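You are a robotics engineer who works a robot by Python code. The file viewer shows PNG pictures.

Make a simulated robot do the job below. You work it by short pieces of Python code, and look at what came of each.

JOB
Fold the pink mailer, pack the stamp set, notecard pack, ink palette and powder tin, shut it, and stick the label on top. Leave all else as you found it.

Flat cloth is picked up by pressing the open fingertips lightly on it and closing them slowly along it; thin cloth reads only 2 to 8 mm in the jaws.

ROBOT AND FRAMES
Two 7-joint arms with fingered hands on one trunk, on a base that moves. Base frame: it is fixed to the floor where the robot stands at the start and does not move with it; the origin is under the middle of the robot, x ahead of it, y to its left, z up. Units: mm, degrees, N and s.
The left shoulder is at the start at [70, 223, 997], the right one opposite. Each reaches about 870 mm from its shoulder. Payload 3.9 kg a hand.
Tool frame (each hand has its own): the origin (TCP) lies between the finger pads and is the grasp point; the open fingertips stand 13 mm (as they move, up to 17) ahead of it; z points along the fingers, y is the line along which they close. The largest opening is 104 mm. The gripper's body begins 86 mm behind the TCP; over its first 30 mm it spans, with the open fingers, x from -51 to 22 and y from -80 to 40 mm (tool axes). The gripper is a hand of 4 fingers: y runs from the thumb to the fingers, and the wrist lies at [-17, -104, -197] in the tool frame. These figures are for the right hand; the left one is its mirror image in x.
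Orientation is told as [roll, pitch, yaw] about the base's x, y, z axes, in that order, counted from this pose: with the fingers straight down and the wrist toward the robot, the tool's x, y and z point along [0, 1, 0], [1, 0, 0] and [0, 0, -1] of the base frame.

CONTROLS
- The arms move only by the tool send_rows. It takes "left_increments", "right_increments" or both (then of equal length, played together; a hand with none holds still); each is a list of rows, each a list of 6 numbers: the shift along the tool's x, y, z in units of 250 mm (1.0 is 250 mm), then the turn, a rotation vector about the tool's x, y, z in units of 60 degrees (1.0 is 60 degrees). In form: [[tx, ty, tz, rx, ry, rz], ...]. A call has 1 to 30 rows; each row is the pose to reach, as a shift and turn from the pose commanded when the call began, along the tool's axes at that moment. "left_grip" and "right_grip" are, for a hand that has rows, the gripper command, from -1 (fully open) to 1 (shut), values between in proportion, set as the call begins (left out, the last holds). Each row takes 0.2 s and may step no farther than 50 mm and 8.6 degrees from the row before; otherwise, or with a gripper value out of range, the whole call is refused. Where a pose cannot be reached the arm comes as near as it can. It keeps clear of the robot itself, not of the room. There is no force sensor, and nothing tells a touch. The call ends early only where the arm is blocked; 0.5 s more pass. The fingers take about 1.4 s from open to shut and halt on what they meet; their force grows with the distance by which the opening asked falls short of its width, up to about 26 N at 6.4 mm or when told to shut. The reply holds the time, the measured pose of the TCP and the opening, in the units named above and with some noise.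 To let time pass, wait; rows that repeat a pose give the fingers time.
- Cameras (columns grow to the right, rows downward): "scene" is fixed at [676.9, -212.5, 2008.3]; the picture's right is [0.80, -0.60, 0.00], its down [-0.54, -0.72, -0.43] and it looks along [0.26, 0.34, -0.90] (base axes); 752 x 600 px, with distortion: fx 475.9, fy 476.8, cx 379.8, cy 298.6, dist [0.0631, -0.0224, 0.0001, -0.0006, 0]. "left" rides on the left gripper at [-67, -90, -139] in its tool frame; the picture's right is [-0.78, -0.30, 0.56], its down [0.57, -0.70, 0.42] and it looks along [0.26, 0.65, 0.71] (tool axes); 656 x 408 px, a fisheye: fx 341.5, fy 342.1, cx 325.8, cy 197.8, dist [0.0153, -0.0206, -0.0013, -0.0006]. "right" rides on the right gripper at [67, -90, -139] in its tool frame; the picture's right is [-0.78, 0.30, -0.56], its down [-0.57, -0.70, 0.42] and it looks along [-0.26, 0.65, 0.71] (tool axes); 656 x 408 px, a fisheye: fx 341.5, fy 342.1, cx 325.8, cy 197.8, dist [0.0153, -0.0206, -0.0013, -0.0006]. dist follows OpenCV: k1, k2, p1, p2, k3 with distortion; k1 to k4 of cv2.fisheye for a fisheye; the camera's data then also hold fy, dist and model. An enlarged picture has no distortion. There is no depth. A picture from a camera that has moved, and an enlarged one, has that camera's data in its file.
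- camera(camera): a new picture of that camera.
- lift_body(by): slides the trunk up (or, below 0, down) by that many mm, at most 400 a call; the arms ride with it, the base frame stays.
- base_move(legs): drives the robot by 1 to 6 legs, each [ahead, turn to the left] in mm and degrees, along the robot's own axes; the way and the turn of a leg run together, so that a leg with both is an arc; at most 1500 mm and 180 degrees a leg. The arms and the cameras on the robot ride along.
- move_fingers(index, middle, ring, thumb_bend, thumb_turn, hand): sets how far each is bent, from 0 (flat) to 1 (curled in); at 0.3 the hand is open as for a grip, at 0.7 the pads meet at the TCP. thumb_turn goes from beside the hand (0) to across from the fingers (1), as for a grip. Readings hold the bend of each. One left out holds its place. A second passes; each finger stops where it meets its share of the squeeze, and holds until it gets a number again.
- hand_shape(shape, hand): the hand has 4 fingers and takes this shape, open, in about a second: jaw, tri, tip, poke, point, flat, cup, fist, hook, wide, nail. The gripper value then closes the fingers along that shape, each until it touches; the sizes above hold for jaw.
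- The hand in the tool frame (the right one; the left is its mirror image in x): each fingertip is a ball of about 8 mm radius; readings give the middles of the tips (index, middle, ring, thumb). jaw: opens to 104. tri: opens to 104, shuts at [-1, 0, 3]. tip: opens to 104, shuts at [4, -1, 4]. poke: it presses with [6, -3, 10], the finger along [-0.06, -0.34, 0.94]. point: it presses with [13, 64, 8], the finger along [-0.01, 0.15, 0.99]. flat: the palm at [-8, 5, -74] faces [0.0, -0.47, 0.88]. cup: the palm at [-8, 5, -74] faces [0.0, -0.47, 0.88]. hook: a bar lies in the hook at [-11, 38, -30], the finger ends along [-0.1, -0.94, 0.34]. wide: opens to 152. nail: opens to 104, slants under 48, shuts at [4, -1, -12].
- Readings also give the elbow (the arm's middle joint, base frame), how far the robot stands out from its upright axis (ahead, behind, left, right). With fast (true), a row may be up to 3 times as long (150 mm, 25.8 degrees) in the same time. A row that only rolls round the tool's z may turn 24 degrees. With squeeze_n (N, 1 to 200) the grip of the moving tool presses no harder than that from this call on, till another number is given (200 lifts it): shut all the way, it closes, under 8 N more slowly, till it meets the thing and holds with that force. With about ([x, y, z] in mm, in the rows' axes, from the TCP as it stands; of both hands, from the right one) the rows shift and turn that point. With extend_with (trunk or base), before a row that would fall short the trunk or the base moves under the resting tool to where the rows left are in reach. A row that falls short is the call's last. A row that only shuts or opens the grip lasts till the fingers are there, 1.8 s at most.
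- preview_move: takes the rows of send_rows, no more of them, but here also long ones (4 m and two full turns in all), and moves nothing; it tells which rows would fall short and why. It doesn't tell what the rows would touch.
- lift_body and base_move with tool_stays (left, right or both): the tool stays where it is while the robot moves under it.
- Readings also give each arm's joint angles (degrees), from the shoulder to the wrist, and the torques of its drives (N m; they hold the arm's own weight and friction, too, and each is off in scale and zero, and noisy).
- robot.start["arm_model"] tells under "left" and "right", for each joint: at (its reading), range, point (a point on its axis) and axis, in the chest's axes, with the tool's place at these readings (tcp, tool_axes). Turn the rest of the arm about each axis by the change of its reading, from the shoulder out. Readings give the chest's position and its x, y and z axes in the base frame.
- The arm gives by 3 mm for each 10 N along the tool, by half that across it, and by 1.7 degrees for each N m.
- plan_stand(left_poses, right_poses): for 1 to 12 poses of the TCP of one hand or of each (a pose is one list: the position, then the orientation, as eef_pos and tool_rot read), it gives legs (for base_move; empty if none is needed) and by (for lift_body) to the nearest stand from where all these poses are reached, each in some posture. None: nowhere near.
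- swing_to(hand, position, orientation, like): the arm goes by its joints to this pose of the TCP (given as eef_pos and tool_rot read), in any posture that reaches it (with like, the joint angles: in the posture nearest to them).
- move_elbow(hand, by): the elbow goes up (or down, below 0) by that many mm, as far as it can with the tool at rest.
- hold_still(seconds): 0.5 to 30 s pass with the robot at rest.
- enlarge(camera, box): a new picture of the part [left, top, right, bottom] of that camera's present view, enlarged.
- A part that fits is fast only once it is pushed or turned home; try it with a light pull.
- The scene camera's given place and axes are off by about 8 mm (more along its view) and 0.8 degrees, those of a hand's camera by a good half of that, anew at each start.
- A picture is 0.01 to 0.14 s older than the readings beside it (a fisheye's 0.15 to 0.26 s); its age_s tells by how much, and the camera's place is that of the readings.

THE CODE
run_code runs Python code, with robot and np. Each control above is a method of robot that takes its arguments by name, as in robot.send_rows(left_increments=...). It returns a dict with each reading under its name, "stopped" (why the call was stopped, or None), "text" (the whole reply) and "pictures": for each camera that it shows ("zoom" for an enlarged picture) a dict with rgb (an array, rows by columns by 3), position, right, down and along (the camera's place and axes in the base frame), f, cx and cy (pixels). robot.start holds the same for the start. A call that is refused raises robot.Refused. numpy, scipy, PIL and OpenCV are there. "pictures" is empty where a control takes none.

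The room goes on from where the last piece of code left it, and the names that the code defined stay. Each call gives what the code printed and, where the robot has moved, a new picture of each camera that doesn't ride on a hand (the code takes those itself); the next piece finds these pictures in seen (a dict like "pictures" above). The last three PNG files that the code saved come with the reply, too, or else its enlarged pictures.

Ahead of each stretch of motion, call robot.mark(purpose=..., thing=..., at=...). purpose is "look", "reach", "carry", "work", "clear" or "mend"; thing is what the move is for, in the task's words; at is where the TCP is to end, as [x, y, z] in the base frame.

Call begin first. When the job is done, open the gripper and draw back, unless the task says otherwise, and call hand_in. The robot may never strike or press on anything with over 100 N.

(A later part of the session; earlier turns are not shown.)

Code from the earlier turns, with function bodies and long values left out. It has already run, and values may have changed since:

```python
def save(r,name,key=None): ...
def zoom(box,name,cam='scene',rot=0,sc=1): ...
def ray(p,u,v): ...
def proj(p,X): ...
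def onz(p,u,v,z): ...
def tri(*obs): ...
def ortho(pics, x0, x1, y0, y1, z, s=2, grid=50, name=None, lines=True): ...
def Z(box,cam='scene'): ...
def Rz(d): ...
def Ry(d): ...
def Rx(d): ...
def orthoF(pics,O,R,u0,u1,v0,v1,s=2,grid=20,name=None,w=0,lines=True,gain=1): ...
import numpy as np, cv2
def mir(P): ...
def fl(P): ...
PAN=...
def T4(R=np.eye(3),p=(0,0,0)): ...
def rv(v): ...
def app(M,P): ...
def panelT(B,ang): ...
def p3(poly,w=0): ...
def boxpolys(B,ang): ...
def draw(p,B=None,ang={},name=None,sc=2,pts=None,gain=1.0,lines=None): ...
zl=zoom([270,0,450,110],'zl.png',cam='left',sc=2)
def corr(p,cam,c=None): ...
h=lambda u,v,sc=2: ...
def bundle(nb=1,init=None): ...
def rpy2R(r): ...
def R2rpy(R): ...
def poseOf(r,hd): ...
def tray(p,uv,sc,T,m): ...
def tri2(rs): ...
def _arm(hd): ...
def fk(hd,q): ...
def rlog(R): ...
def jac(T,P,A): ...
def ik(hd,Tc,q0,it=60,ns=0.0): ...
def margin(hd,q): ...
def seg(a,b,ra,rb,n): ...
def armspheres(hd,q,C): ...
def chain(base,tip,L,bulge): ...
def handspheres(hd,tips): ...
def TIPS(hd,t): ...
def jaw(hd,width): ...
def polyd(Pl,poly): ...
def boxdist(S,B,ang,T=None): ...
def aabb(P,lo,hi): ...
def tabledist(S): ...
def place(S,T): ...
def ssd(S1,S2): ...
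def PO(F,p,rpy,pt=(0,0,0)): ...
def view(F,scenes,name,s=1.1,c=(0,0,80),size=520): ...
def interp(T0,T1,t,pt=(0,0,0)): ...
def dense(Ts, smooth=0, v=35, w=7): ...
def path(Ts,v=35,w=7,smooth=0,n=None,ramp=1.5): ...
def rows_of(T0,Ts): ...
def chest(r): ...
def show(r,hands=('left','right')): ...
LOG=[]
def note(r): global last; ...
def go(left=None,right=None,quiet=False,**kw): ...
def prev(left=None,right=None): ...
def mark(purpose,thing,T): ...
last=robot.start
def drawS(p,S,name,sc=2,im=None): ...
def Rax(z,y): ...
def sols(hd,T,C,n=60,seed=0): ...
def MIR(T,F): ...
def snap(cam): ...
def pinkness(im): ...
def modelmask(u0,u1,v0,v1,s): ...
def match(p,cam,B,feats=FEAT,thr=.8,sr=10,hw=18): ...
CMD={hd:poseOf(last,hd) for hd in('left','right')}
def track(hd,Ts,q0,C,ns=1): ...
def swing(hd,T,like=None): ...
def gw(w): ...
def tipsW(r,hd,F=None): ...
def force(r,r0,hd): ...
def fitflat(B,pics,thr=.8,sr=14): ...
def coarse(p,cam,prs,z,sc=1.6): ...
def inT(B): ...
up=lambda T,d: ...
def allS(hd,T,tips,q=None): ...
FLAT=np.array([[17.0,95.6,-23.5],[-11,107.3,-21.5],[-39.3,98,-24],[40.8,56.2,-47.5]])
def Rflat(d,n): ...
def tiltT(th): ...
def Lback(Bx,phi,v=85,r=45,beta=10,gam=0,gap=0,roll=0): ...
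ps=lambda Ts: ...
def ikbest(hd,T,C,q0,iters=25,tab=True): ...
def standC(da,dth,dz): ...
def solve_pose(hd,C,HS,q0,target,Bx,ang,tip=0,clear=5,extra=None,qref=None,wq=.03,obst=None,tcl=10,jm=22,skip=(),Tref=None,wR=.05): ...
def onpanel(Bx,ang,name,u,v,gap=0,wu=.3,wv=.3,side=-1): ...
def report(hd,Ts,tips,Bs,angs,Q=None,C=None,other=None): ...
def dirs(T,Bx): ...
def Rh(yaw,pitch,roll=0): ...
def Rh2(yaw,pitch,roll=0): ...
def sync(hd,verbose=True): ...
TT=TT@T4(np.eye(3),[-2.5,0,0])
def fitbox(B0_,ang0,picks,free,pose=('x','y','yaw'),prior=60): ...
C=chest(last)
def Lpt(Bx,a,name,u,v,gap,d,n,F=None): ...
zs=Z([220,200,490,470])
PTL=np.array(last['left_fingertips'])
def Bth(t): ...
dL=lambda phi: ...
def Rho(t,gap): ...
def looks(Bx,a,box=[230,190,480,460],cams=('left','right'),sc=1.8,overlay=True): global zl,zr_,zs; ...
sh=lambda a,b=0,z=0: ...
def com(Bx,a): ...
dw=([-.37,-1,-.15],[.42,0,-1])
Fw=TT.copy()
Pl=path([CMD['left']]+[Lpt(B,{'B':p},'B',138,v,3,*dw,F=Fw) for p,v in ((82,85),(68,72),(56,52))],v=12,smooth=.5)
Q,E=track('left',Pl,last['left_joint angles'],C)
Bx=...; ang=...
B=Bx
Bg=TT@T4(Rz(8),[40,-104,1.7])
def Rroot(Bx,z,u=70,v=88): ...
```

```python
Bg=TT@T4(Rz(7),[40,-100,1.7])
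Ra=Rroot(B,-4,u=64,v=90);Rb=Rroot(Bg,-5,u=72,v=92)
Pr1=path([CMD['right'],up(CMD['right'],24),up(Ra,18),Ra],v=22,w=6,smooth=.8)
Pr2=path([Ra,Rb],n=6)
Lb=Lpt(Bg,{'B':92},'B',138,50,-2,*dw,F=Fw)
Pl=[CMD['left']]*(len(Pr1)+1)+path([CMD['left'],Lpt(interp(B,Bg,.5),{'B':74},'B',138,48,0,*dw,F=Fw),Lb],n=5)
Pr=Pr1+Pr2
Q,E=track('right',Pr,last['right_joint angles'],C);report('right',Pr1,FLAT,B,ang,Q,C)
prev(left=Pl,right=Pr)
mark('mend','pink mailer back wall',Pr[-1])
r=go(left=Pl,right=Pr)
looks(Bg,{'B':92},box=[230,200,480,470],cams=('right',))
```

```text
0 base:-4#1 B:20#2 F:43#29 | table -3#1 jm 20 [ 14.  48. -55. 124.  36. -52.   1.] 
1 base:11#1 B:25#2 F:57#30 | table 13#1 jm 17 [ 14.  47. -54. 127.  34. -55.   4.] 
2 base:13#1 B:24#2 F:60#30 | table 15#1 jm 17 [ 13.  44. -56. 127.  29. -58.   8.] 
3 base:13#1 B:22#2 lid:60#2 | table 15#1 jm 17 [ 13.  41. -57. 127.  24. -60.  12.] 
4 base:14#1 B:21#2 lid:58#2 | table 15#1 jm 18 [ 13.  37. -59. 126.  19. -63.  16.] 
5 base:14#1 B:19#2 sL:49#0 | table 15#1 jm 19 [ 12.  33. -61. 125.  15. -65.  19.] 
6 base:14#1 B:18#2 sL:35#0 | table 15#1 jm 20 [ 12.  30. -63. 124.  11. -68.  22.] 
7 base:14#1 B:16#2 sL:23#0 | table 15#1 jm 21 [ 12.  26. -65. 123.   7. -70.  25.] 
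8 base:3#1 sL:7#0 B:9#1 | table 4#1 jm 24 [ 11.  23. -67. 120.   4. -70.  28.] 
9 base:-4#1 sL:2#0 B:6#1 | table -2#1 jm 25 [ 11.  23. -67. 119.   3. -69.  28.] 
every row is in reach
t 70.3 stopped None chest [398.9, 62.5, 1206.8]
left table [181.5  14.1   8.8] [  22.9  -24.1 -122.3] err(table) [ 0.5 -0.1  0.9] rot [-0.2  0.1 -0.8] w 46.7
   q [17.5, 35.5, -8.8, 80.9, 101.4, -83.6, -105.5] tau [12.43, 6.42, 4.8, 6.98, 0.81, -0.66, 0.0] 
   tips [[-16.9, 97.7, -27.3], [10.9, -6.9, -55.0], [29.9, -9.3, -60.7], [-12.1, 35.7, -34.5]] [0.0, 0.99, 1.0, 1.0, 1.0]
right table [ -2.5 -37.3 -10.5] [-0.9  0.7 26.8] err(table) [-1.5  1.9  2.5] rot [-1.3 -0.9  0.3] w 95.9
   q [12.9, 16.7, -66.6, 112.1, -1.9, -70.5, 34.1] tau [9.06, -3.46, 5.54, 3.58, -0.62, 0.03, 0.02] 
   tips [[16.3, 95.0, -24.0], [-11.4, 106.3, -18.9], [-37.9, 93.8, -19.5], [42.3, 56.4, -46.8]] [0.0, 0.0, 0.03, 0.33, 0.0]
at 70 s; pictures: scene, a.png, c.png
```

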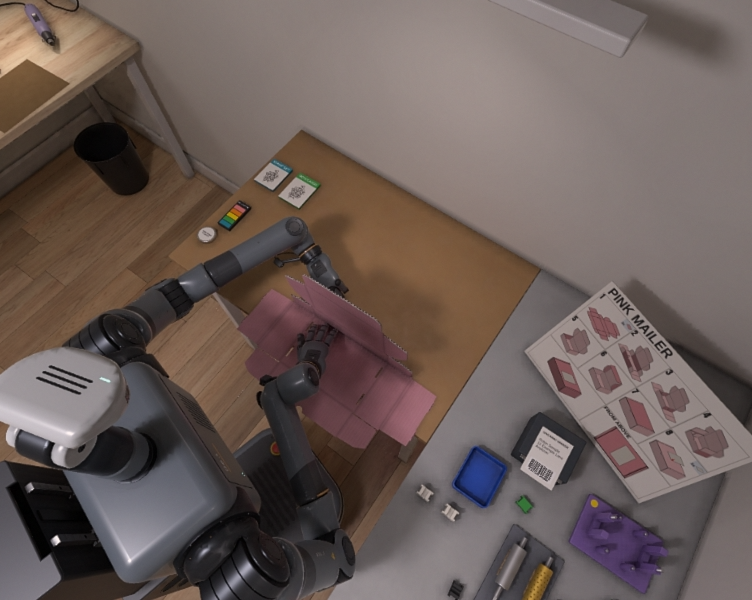

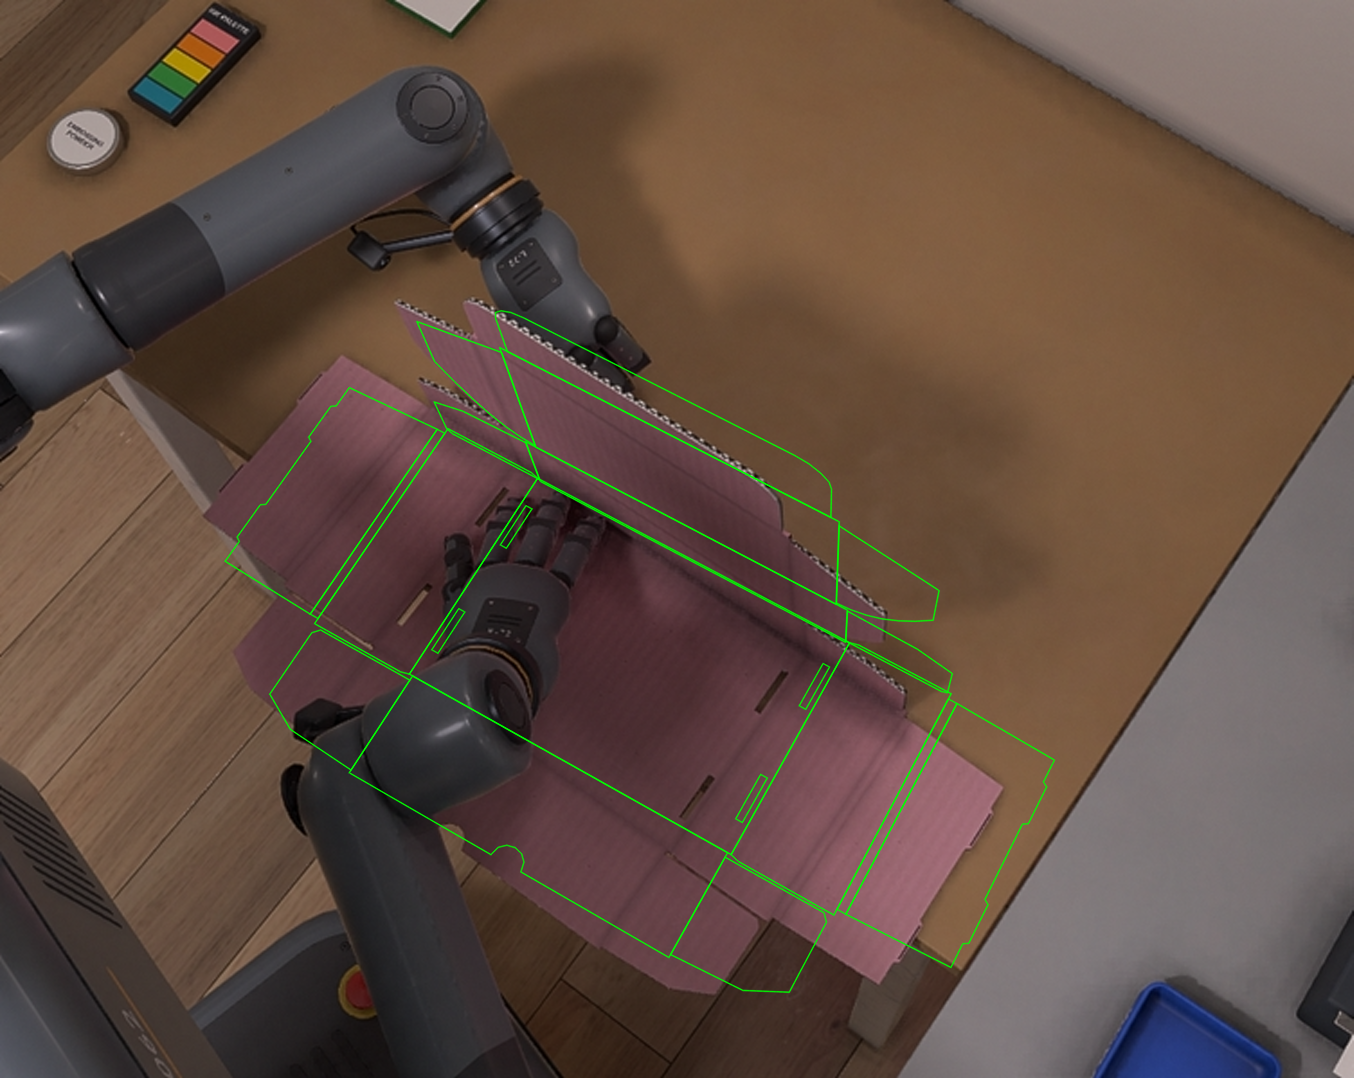

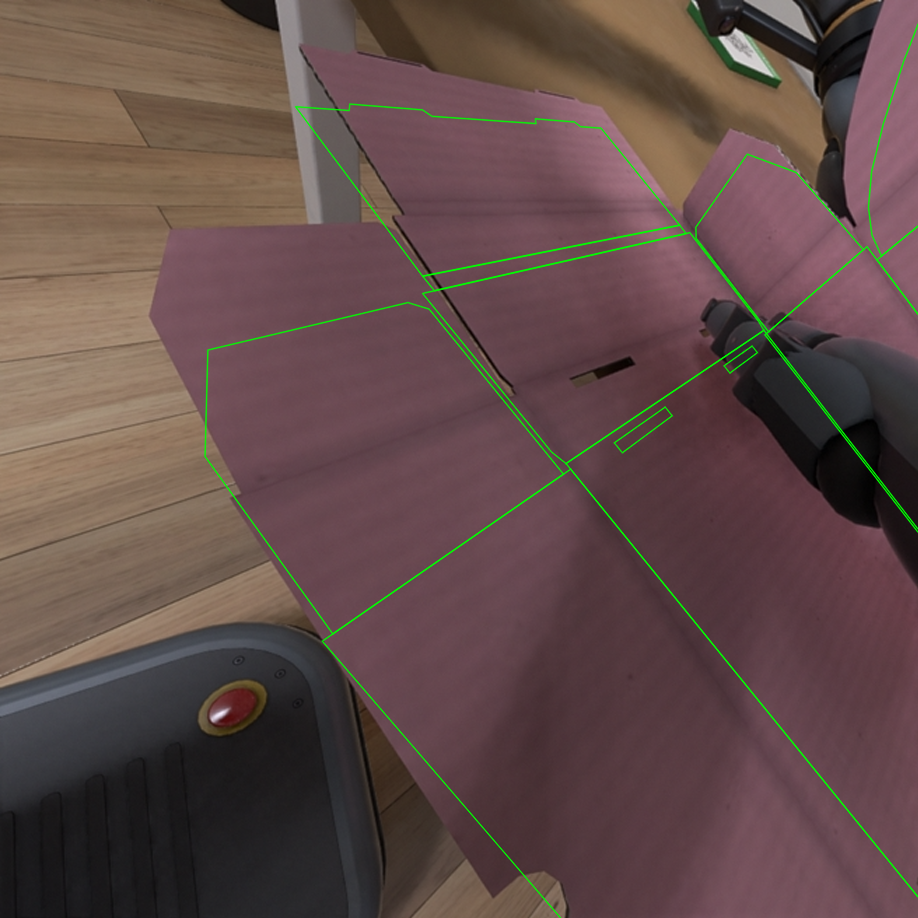

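```python
Bx,ang=fitbox(Bg,{'B':92},[(zs,'scene',1.8,[((343,356),'iL',(73,270.5)),((204,516),'iL',(-73,270.5)),((1003,789),'iR',(73,-270.5)),((880,982),'iR',(-73,-270.5)),((419,380),'eBL',(133.3,191.5)),((905,691),'eBR',(133.3,-191.5)),((396,302),'fL',(276,172.7)),((886,613),'fR',(276,-172.7)),((414,605),'base',(-41.6,113.9)),((771,691),'base',(41.6,-113.9)),((697,796),'base',(-41.6,-113.9))]),
(zr_,'right',1.4,[((301,46),'iL',(-73,270.5)),((602,107),'iL',(73,270.5)),((150,315),'eFL',(-146,166.5)),((168,230),'eFL',(-133.3,191.5)),((602,370),'base',(-41.6,113.9)),((493,896),'F',(-151,11)),((731,129),'eBL',(133.3,191.5))])],['B','lid'],pose=('x','y','yaw','tilt'))
B=TT@T4(Rz(inT(Bx)[1][2]),[*inT(Bx)[0][:2],1.7]);print(inT(Bx),tipsW(last,'right',Bx),tipsW(last,'left',panelT(Bx,ang)['B'])[0])
```

```text
mm [0.9 1.7 1.6 2.3 0.4 1.7 0.7 0.4 0.8 1.  1.7]
  mm [2.4 1.  0.6 2.7 2.1 2.1 2.4]
{'x': (-6.7, 0.4), 'y': (25.0, 0.4), 'yaw': (-5.1, 0.1), 'tilt': (0.0, 0.4), 'B': (93.6, 1.2), 'lid': (-0.9, 1.9)}
(array([ 30.3, -76. ,   1.7]), array([-0. , -0. ,  1.9])) [[ 47.9  95.   10.4]
 [ 69.8  74.5   5.6]
 [ 69.6  45.2   6.7]
 [  2.  102.8  33.2]] [142.6  32.4 -12.8]
at 70 s; pictures: none, as the robot has not moved
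```

```python
phs=np.linspace(98,122,5)
Pl=path([CMD['left']]+[Lpt(sh(5*(p-94)/28)@B,{'B':p},'B',141,min(52,32+(p-94)*1.5),2,*dw,F=Fw) for p in phs],n=6)
T=CMD['right'];D=boxdist(allS('right',T,FLAT,last['right_joint angles']),sh(5)@B,{'B':123});print({n:round(D[n].min()) for n in ('B','lid','fR','fL','T','eBL')})
mark('work','pink mailer back wall',Pl[-1])
r=go(left=Pl)
looks(sh(5)@B,{'B':122},box=[230,200,480,470],cams=('left',))
```

```text
{'B': -6, 'lid': 10, 'fR': 67, 'fL': 37, 'T': 9, 'eBL': 25}
t 72.0 stopped None chest [398.5, 63.3, 1206.7]
left table [153.4  31.6  11.1] [  22.9  -25.  -122.2] err(table) [ 0.7 -0.7  4.1] rot [-1.   0.1 -1.3] w 45.8
   q [11.4, 38.3, -7.3, 87.4, 104.1, -83.0, -104.8] tau [8.66, 7.56, 3.29, 5.61, -0.31, -1.27, -0.36] 
   tips [[-17.1, 96.1, -25.2], [10.9, -6.9, -55.0], [29.9, -9.3, -60.7], [-12.1, 35.7, -34.5]] [0.0, 0.99, 1.0, 1.0, 1.0]
at 72 s; pictures: scene, a.png, b.png
```

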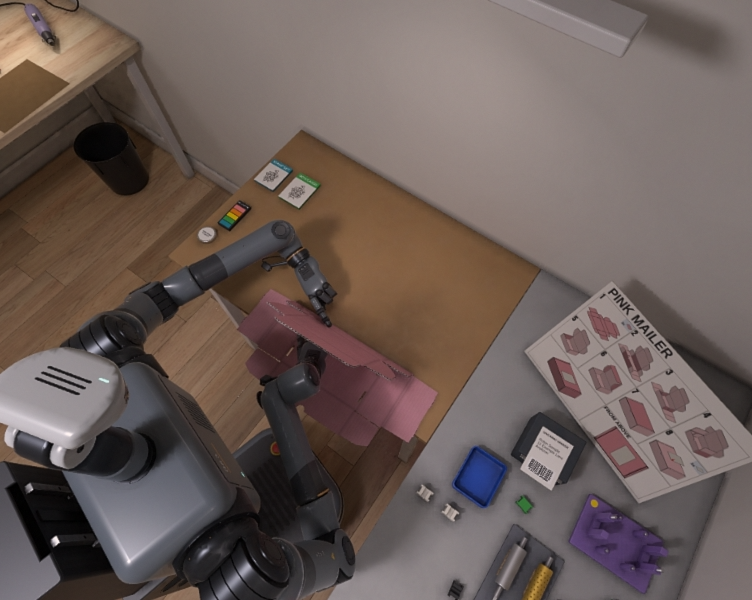

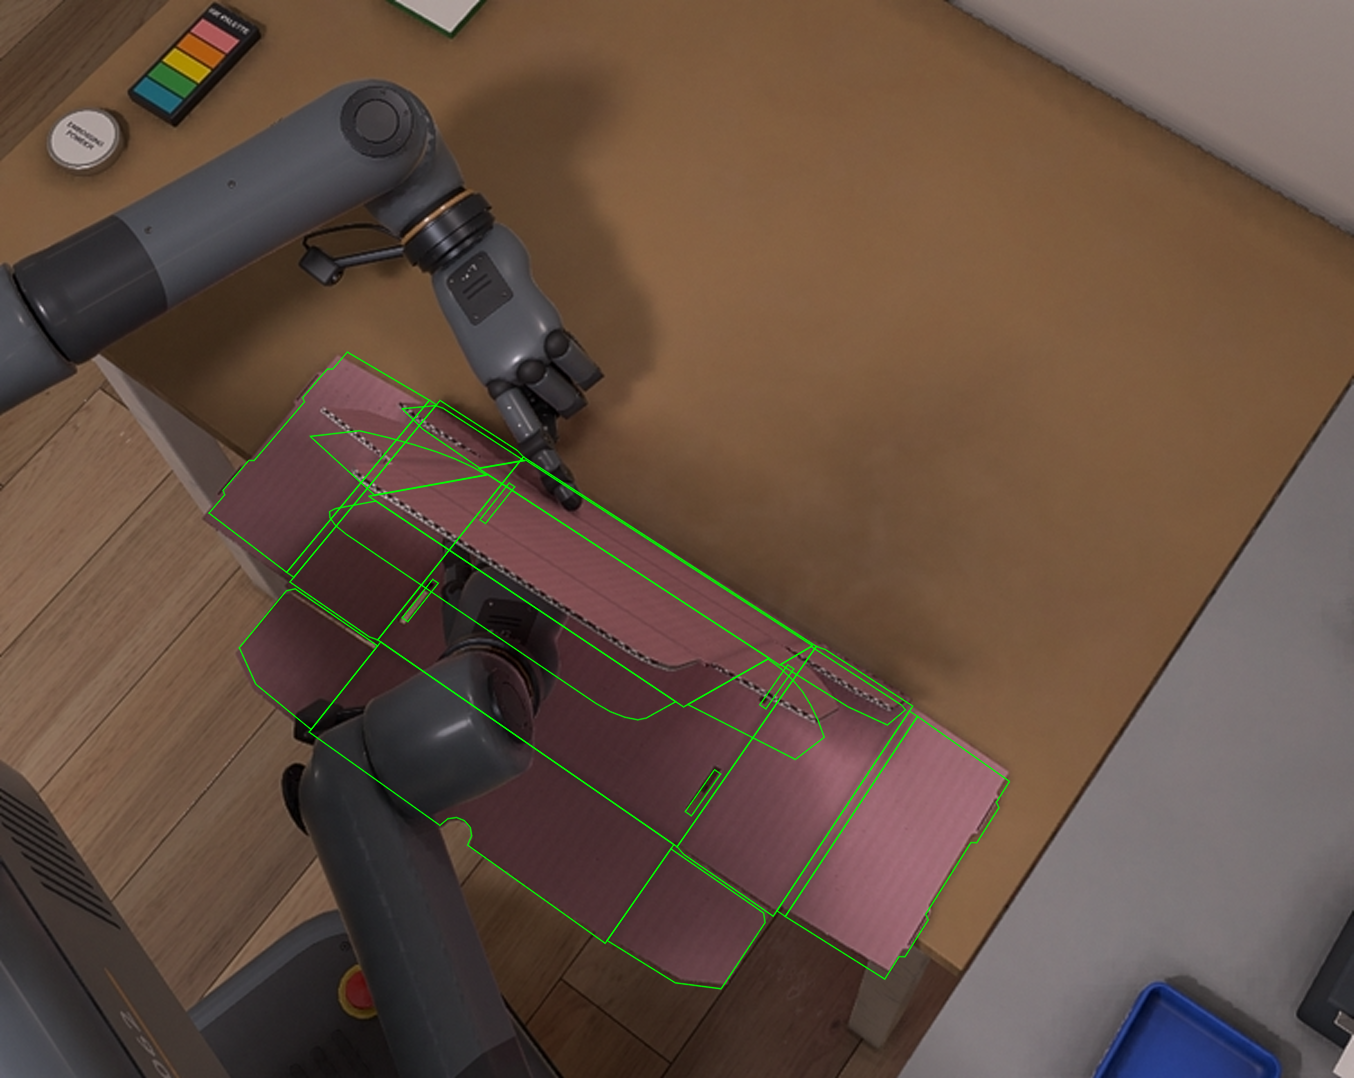

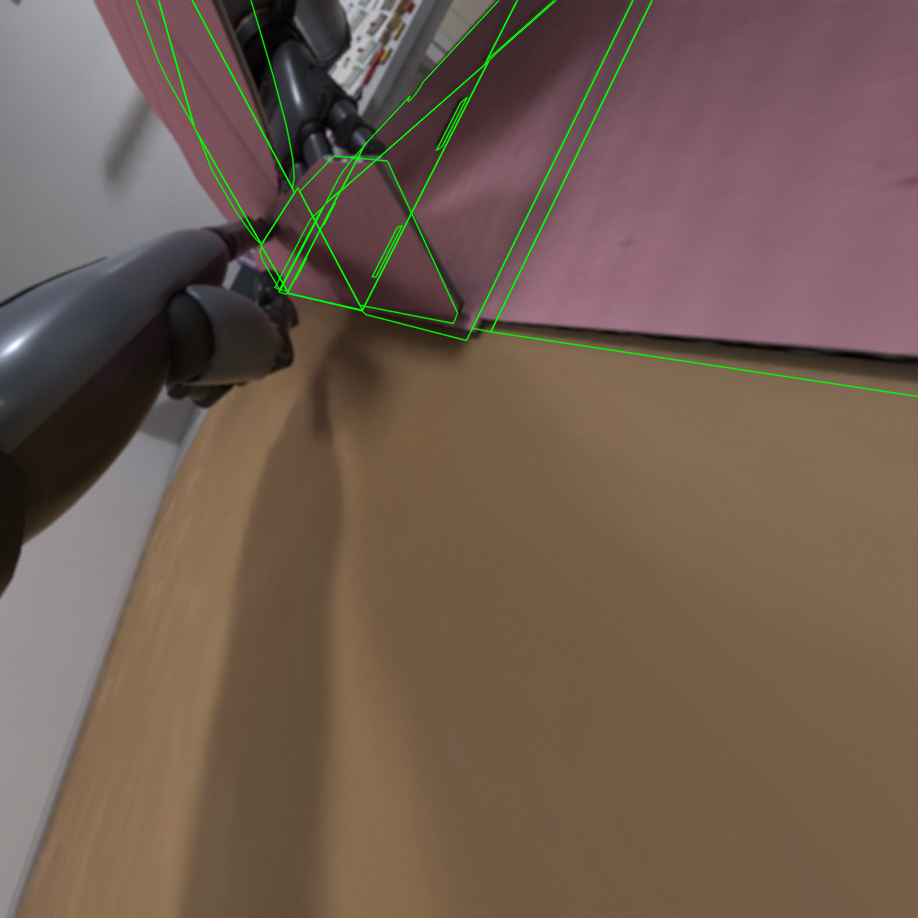

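```python
Bx,ang=fitbox(B,{'B':115},[(zs,'scene',1.8,[((341,355),'iL',(73,270.5)),((204,518),'iL',(-73,270.5)),((1008,772),'iR',(73,-270.5)),((400,405),'eBL',(133.3,191.5)),((895,710),'eBR',(133.3,-191.5)),((322,410),'fL',(276,172.7)),((815,720),'fR',(276,-172.7)),((413,607),'base',(-41.6,113.9)),((698,661),'lid',(304.7,-109.7))]),
(zl,'left',1.4,[((376,163),'eBL',(133.3,191.5)),((480,330),'sL',(80,193.5))])],['B','lid'],pose=('x','y','yaw','tilt'))
print(inT(Bx),tipsW(last,'right',Bx),tipsW(last,'left',panelT(Bx,ang)['B'])[0]);show(last,['right'])
report('right',[poseOf(last,'right')],last['right_fingertips'],Bx,ang)
```

```text
mm [1.2 0.7 1.1 2.  1.9 1.2 0.6 4.1 4.7]
  mm [1.5 0.2]
{'x': (4.5, 0.8), 'y': (1.1, 0.6), 'yaw': (1.0, 0.2), 'tilt': (-0.3, 0.5), 'B': (114.9, 1.3), 'lid': (1.6, 2.0)}
(array([ 34.8, -74.8,   1.5]), array([0. , 0.3, 2.9])) [[ 43.7  93.5   8.8]
 [ 67.   73.6   6.9]
 [ 65.1  44.1   9. ]
 [ -1.9 101.6  32.1]] [147.9  49.5  -8.7]
t 72.0 stopped None chest [398.5, 63.3, 1206.7]
right table [ -3.6 -37.5 -11.6] [-0.3  1.3 27.3] err(table) [-2.7  1.6  1.4] rot [-0.7 -0.3 -0.2] w 95.9
   q [12.9, 16.7, -66.6, 111.8, -1.2, -70.4, 33.8] tau [10.19, -2.53, 7.79, 4.67, -1.74, 0.17, 0.02] 
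   tips [[16.3, 95.0, -24.0], [-11.4, 108.1, -22.1], [-37.5, 94.1, -23.8], [42.3, 56.4, -46.8]] [0.0, 0.0, 0.03, 0.33, 0.0]
0 B:-2#1 base:-1#1 lid:15#21 | table 0#1
at 72 s; pictures: none, as the robot has not moved
```

```python
B=TT@T4(Rz(2.9),[34.8,-74.8,1.7])
nrm=panelT(B,{'B':119})['B'][:3,2];upv=panelT(B,{'B':119})['B'][:3,0]
La=T4(np.eye(3),nrm*10.5-upv*3)@CMD['left']
r=go(left=path([CMD['left'],La],n=3),right=path([CMD['right'],sh(-2)@CMD['right']],n=3))
zs1=Z([230,200,480,470]);draw(corr(zs1,'scene'),B,{'B':122},name='b.png',sc=1.8)
Pl=path([La,Lpt(B,{'B':108},'B',141,58,3,*dw,F=Fw),Lpt(B,{'B':92},'B',138,80,5,*dw,F=Fw),Lpt(B,{'B':80},'B',130,130,5,*dw,F=Fw),Lpt(B,{'B':78},'B',122,172,4,*dw,F=Fw)],v=20,smooth=.5)
report('left',Pl,PTL,B,{'B':85})
```

```text
t 73.1 stopped None chest [398.5, 63.6, 1206.7]
left table [145.7  31.3   3.6] [  22.7  -25.4 -122. ] err(table) [ 0.8 -0.6  4.3] rot [-1.3  0.  -1.6] w 46.5
   q [10.0, 38.0, -7.4, 88.2, 104.1, -82.6, -105.2] tau [7.1, 8.16, 3.23, 5.33, -0.87, -0.91, -0.39] 
   tips [[-16.5, 97.0, -26.0], [10.9, -6.9, -55.0], [29.9, -9.3, -60.7], [-12.1, 35.7, -34.5]] [0.0, 0.99, 1.0, 1.0, 1.0]
right table [ -5.  -37.5 -10.9] [-0.4  1.2 27.1] err(table) [-2.   1.6  2.1] rot [-0.8 -0.4 -0. ] w 95.9
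   q [12.7, 16.8, -66.7, 112.1, -1.4, -70.4, 33.8] tau [9.26, -1.39, 6.57, 4.03, -1.19, -0.3, -0.01] 
   tips [[16.3, 95.0, -24.0], [-11.0, 107.9, -20.6], [-38.0, 95.1, -21.0], [42.3, 56.4, -46.8]] [0.0, 0.0, 0.02, 0.33, 0.0]
0 eBL:-10#4 B:-10#5 lid:-4#5 | table 24#30  
1 B:-10#7 lid:-8#7 fL:-5#6 | table 31#30  
2 B:-9#10 lid:-2#9 fL:3#7 | table 32#30  
3 B:-2#0 lid:5#10 eBL:9#8 | table 30#30  
4 B:2#0 eBL:8#10 lid:10#0 | table 26#30  
5 B:6#0 eBL:6#0 lid:16#0 | table 22#30  
6 eBL:9#0 B:14#0 fL:26#0 | table 18#30  
7 eBL:9#0 B:28#0 fL:36#0 | table 15#30  
8 eBL:9#0 sL:37#0 B:43#0 | table 12#30  
9 eBL:9#0 sL:36#0 rL:42#10 | table 10#30
at 73 s; pictures: scene, b.png
```

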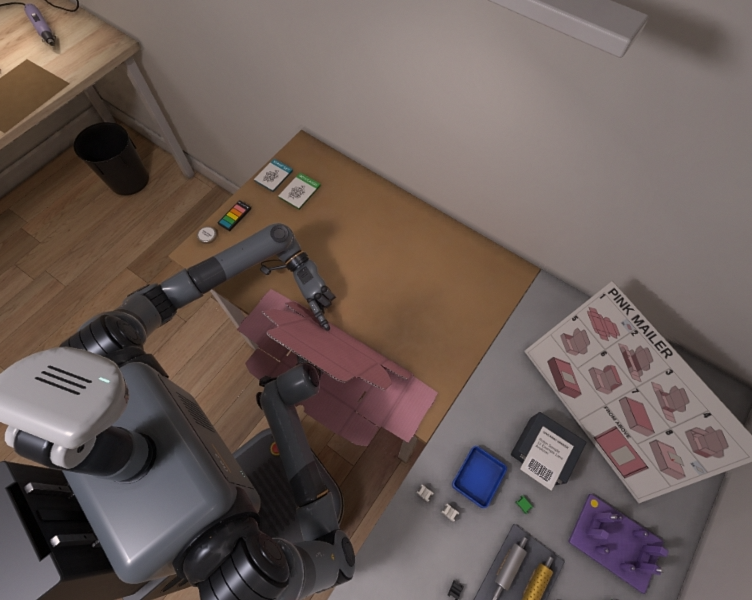

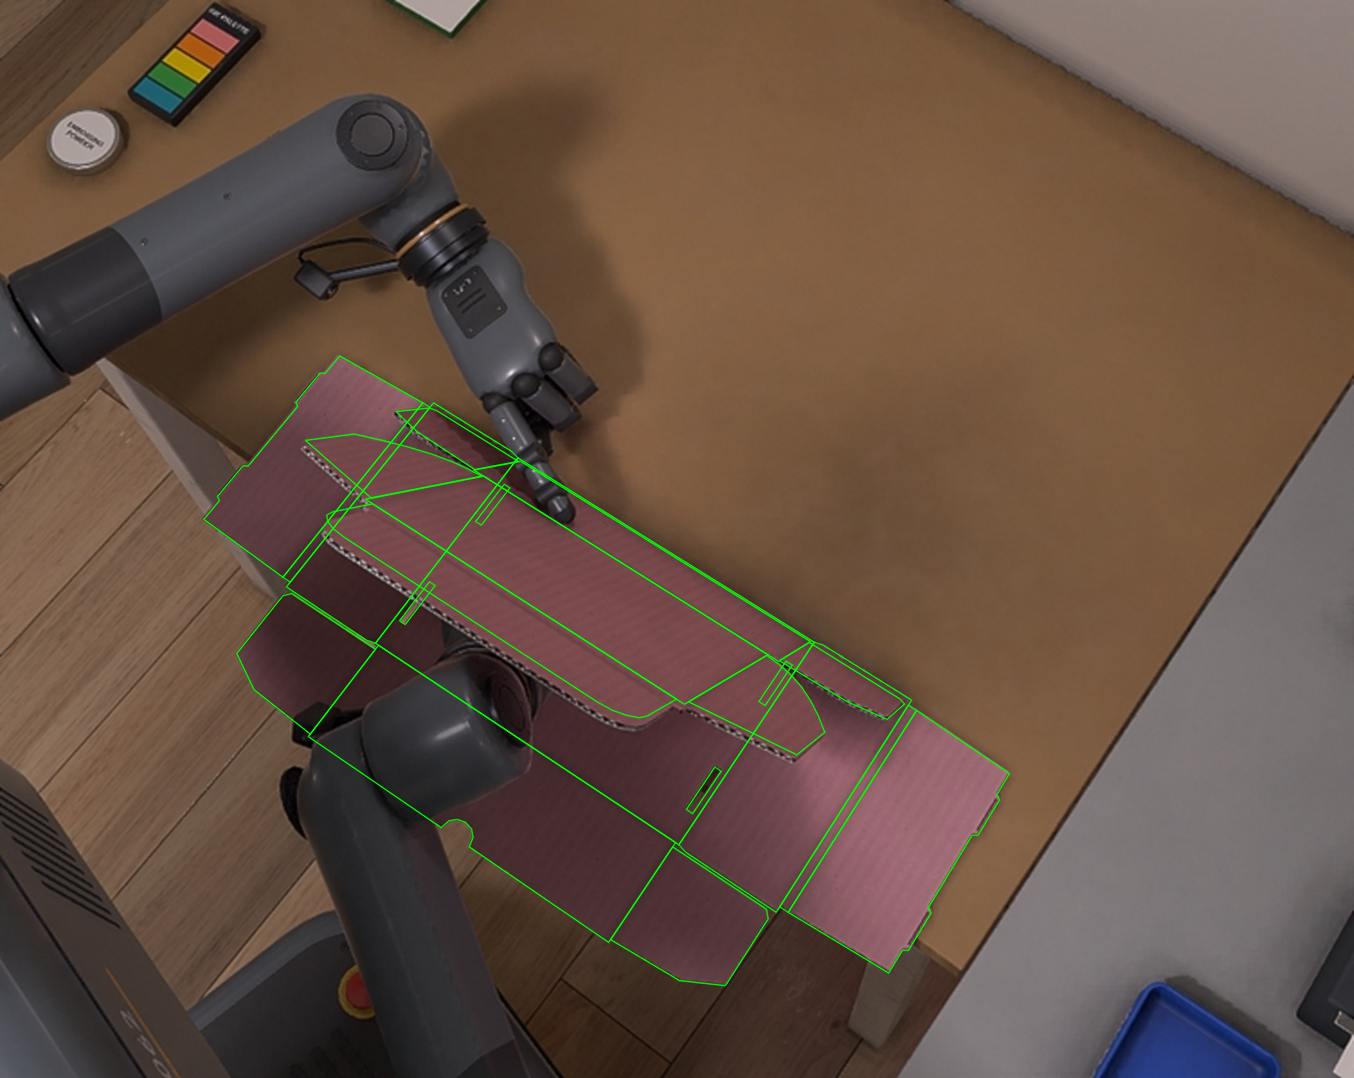

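```python
de=([-.33,-.85,-.42],[.35,0,-1])
Le0=Lpt(B,{'B':82},'B',124,170,5,*de,F=Fw)
Pl=path([CMD['left'],Lpt(B,{'B':108},'B',141,58,3,*dw,F=Fw),Lpt(B,{'B':92},'B',138,80,6,*dw,F=Fw),Lpt(B,{'B':82},'B',132,125,6,[-.35,-.92,-.3],[.4,0,-1],F=Fw),Le0],v=20,w=5,smooth=.5)
Q,E=track('left',Pl,last['left_joint angles'],C);report('left',Pl[3:],PTL,B,{'B':85},Q[3:],C)
mark('reach','pink mailer back left ear',Pl[-1])
r=go(left=Pl)
looks(B,{'B':90},box=[230,200,480,470],cams=('left',))
```

```text
0 B:-1#0 lid:6#0 fL:10#9 | table 31#30 jm 27 [  17.   40.   -7.   77.  104.  -88. -110.] 
1 B:3#0 eBL:8#10 lid:10#10 | table 32#30 jm 27 [  17.   42.   -7.   78.  103.  -88. -110.] 
2 B:7#0 eBL:7#0 lid:16#0 | table 33#30 jm 26 [  17.   44.   -7.   78.  102.  -89. -110.] 
3 eBL:8#0 B:14#0 fL:24#0 | table 34#30 jm 26 [  17.   45.   -7.   79.  100.  -89. -109.] 
4 eBL:8#0 B:26#0 fL:33#0 | table 35#30 jm 26 [  16.   47.   -7.   80.   99.  -89. -109.] 
5 eBL:8#0 sL:39#0 B:41#0 | table 36#14 jm 26 [  15.   49.   -7.   82.   98.  -89. -108.] 
6 eBL:7#0 sL:38#0 rL:45#0 | table 36#0 jm 26 [  15.   50.   -7.   82.   98.  -89. -108.] 
t 75.6 stopped None chest [398.3, 63.0, 1206.6]
left table [192.9 165.3  20.3] [  16.7  -10.6 -120.5] err(table) [ 1.  -1.1  7.2] rot [-2.4 -0.3 -1.9] w 51.4
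   q [15.3, 48.8, -5.3, 80.0, 99.4, -91.3, -107.3] tau [6.22, 10.78, 2.35, 3.02, -2.19, -0.67, -0.68] 
   tips [[-16.7, 101.7, -33.7], [10.9, -6.9, -55.0], [29.9, -9.3, -60.7], [-12.1, 35.7, -34.5]] [0.0, 0.99, 1.0, 1.0, 1.0]
at 76 s; pictures: scene, a.png, b.png
```

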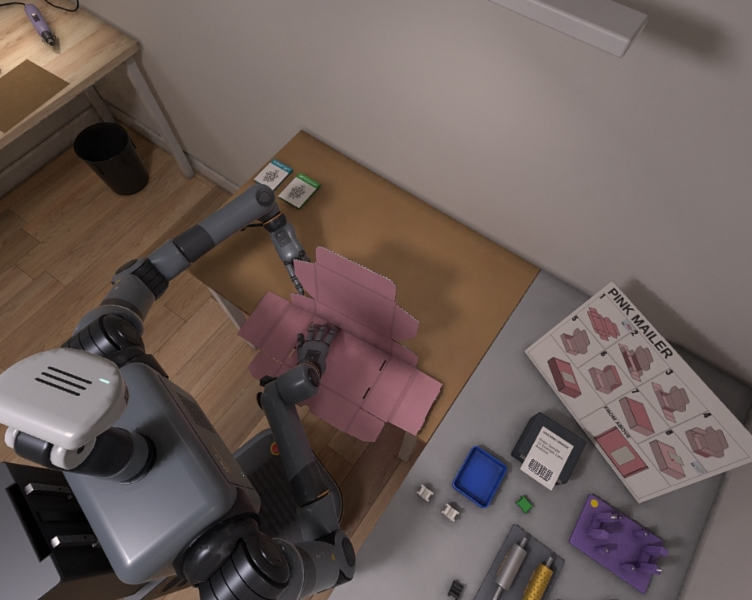

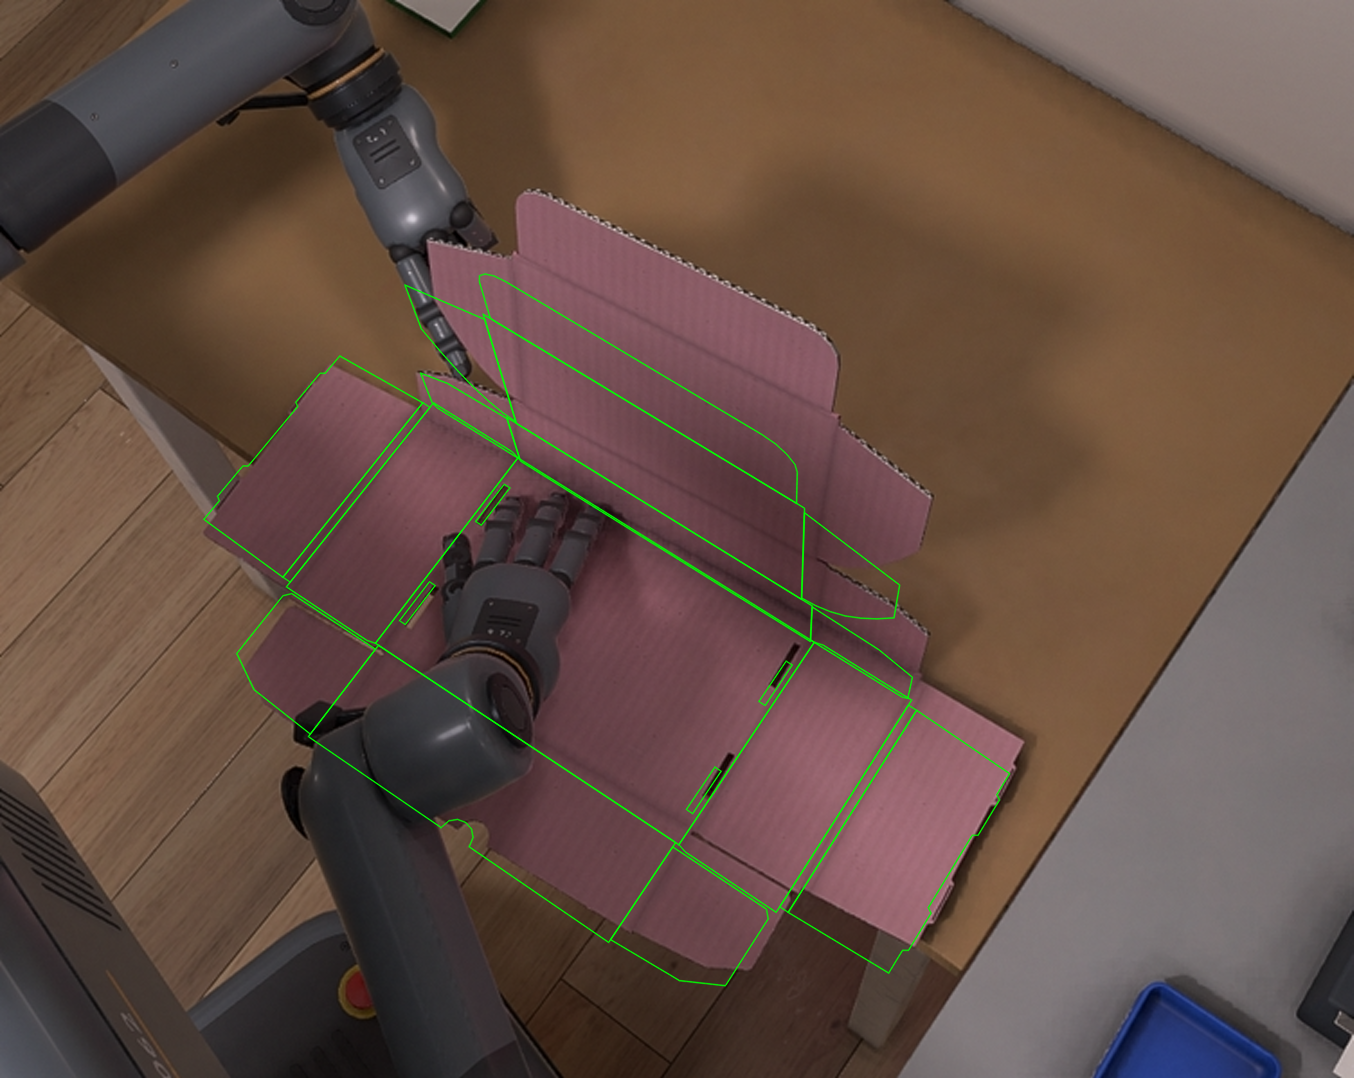

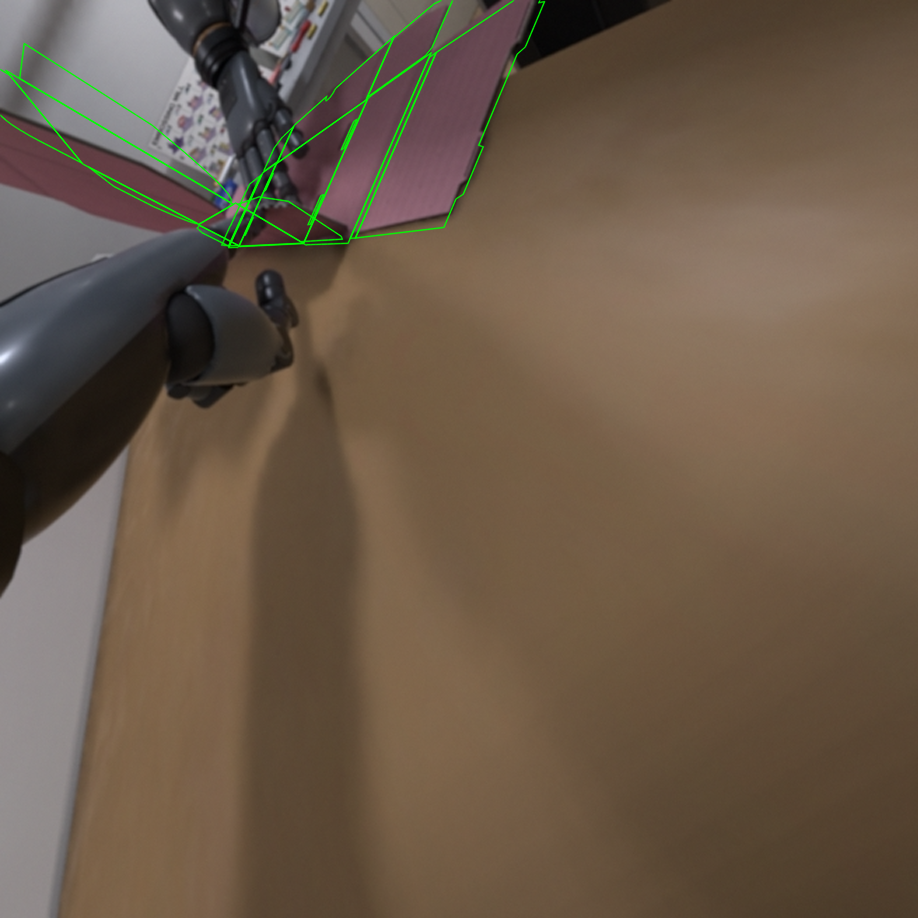

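```python
za=zoom([270,255,340,325],'a.png',sc=1.5)
zb=zoom([270,120,400,230],'b.png',cam='left',sc=1.8)
zc=zoom([330,0,500,150],'c.png',cam='right',sc=1.8)
print(tipsW(last,'left',B),force(last,LOG[-5],'left'))
```

```text
[[ 96.3 166.7  64.3]
 [175.  248.9  72.2]
 [191.2 243.4  82.5]
 [135.8 218.9  54.2]] [-1.8 -7.7 14. ]
at 76 s; pictures: a.png, b.png, c.png
```

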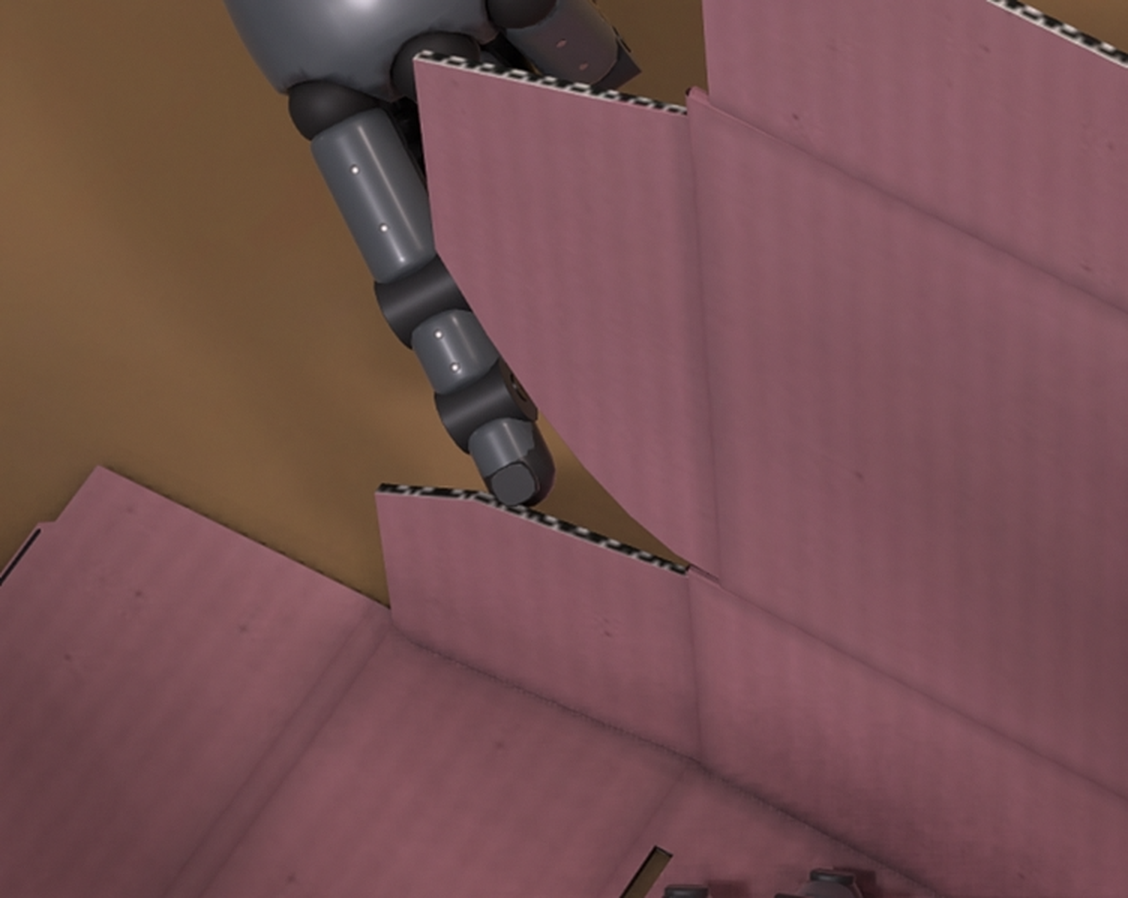

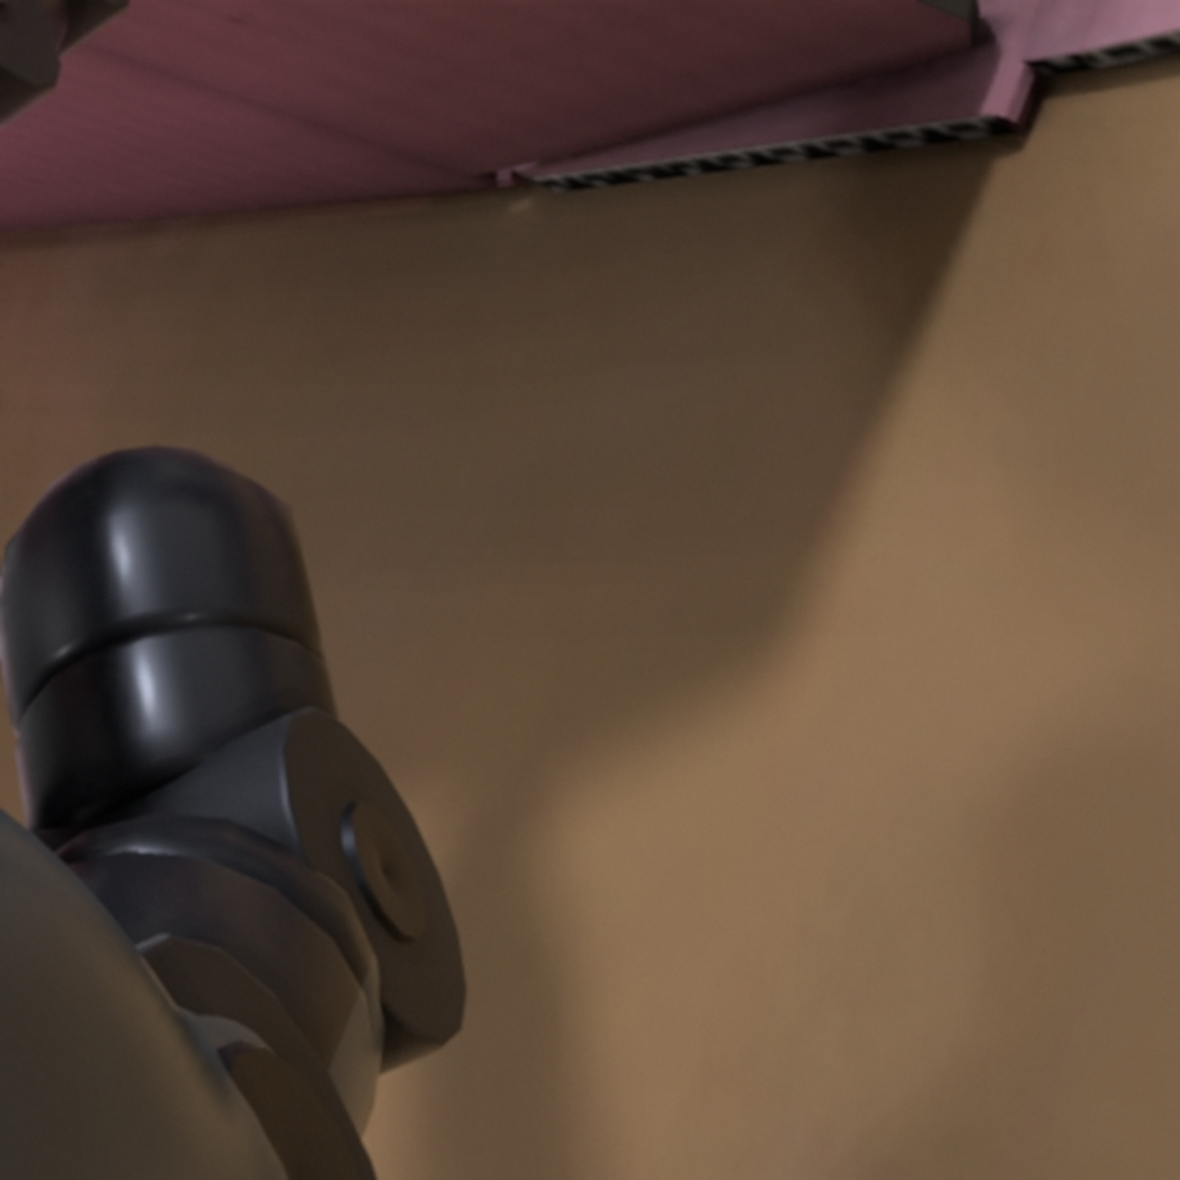

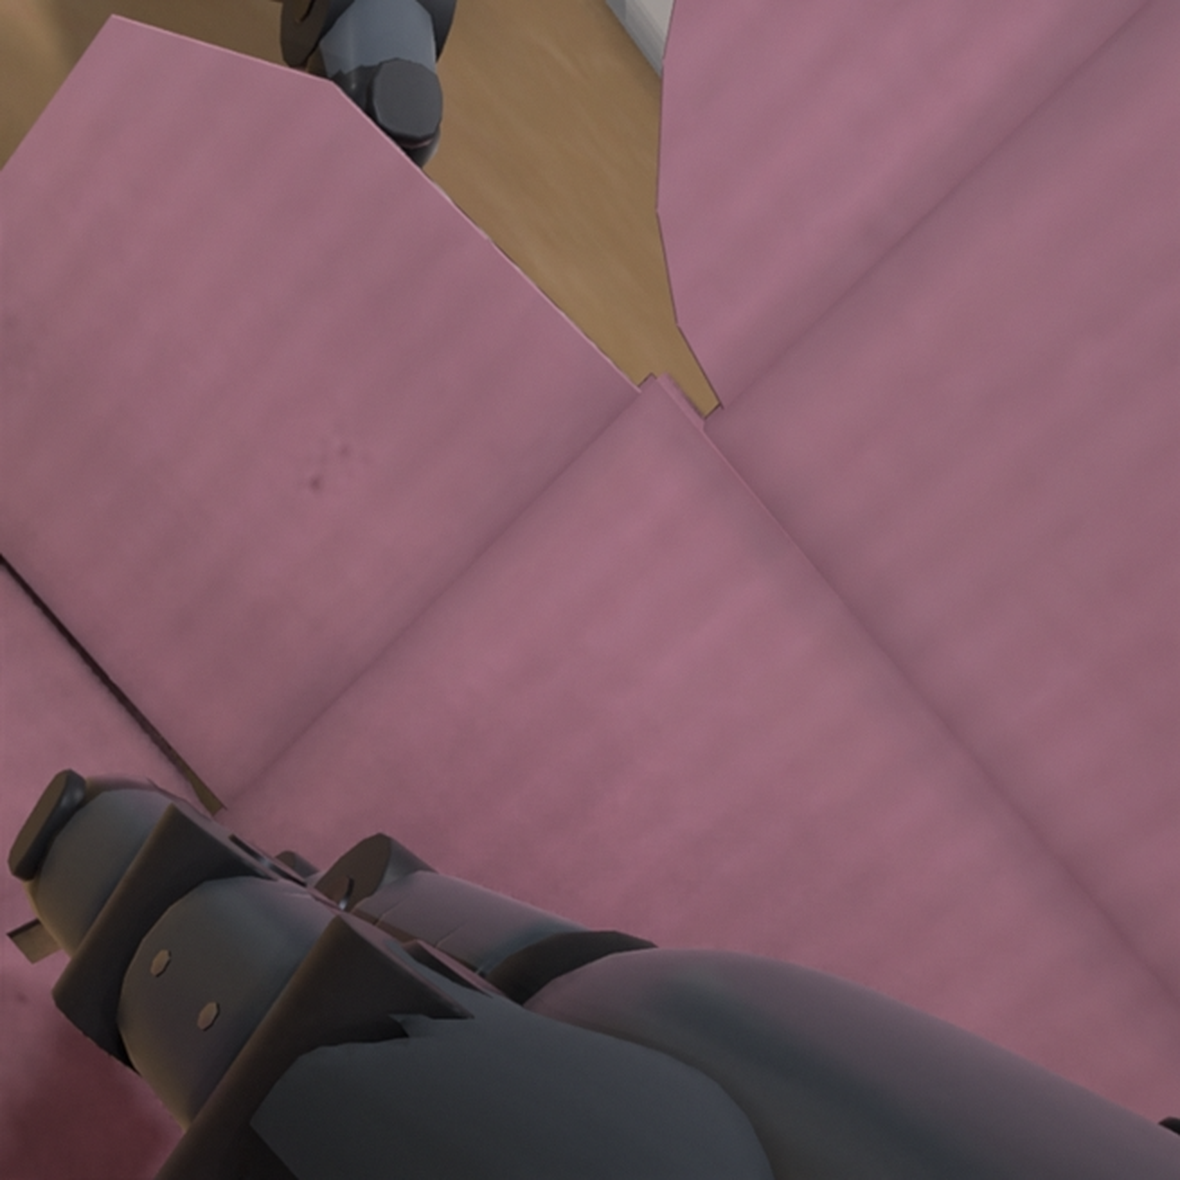

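```python
Pl=path([CMD['left'],sh(3,0,20)@CMD['left'],sh(20,8,22)@CMD['left']],v=14,smooth=.4)
mark('mend','pink mailer back left ear',Pl[-1])
r=go(left=Pl)
looks(B,{'B':90},box=[230,200,480,470],cams=('right',),overlay=False)
```

```text
t 77.9 stopped None chest [399.9, 62.6, 1207.4]
left table [212.1 175.1  34.1] [  17.2   -8.3 -121.3] err(table) [ 0.2  0.7 -1. ] rot [-0.5  0.1 -0.5] w 45.6
   q [18.8, 49.8, -5.7, 77.6, 98.2, -92.9, -108.2] tau [11.38, 11.05, 6.82, 5.96, 0.18, 0.08, 0.08] 
   tips [[-16.6, 95.4, -24.8], [10.9, -6.9, -55.0], [29.9, -9.3, -60.7], [-12.1, 35.7, -34.5]] [0.0, 0.99, 1.0, 1.0, 1.0]
at 78 s; pictures: scene, a.png, c.png
```

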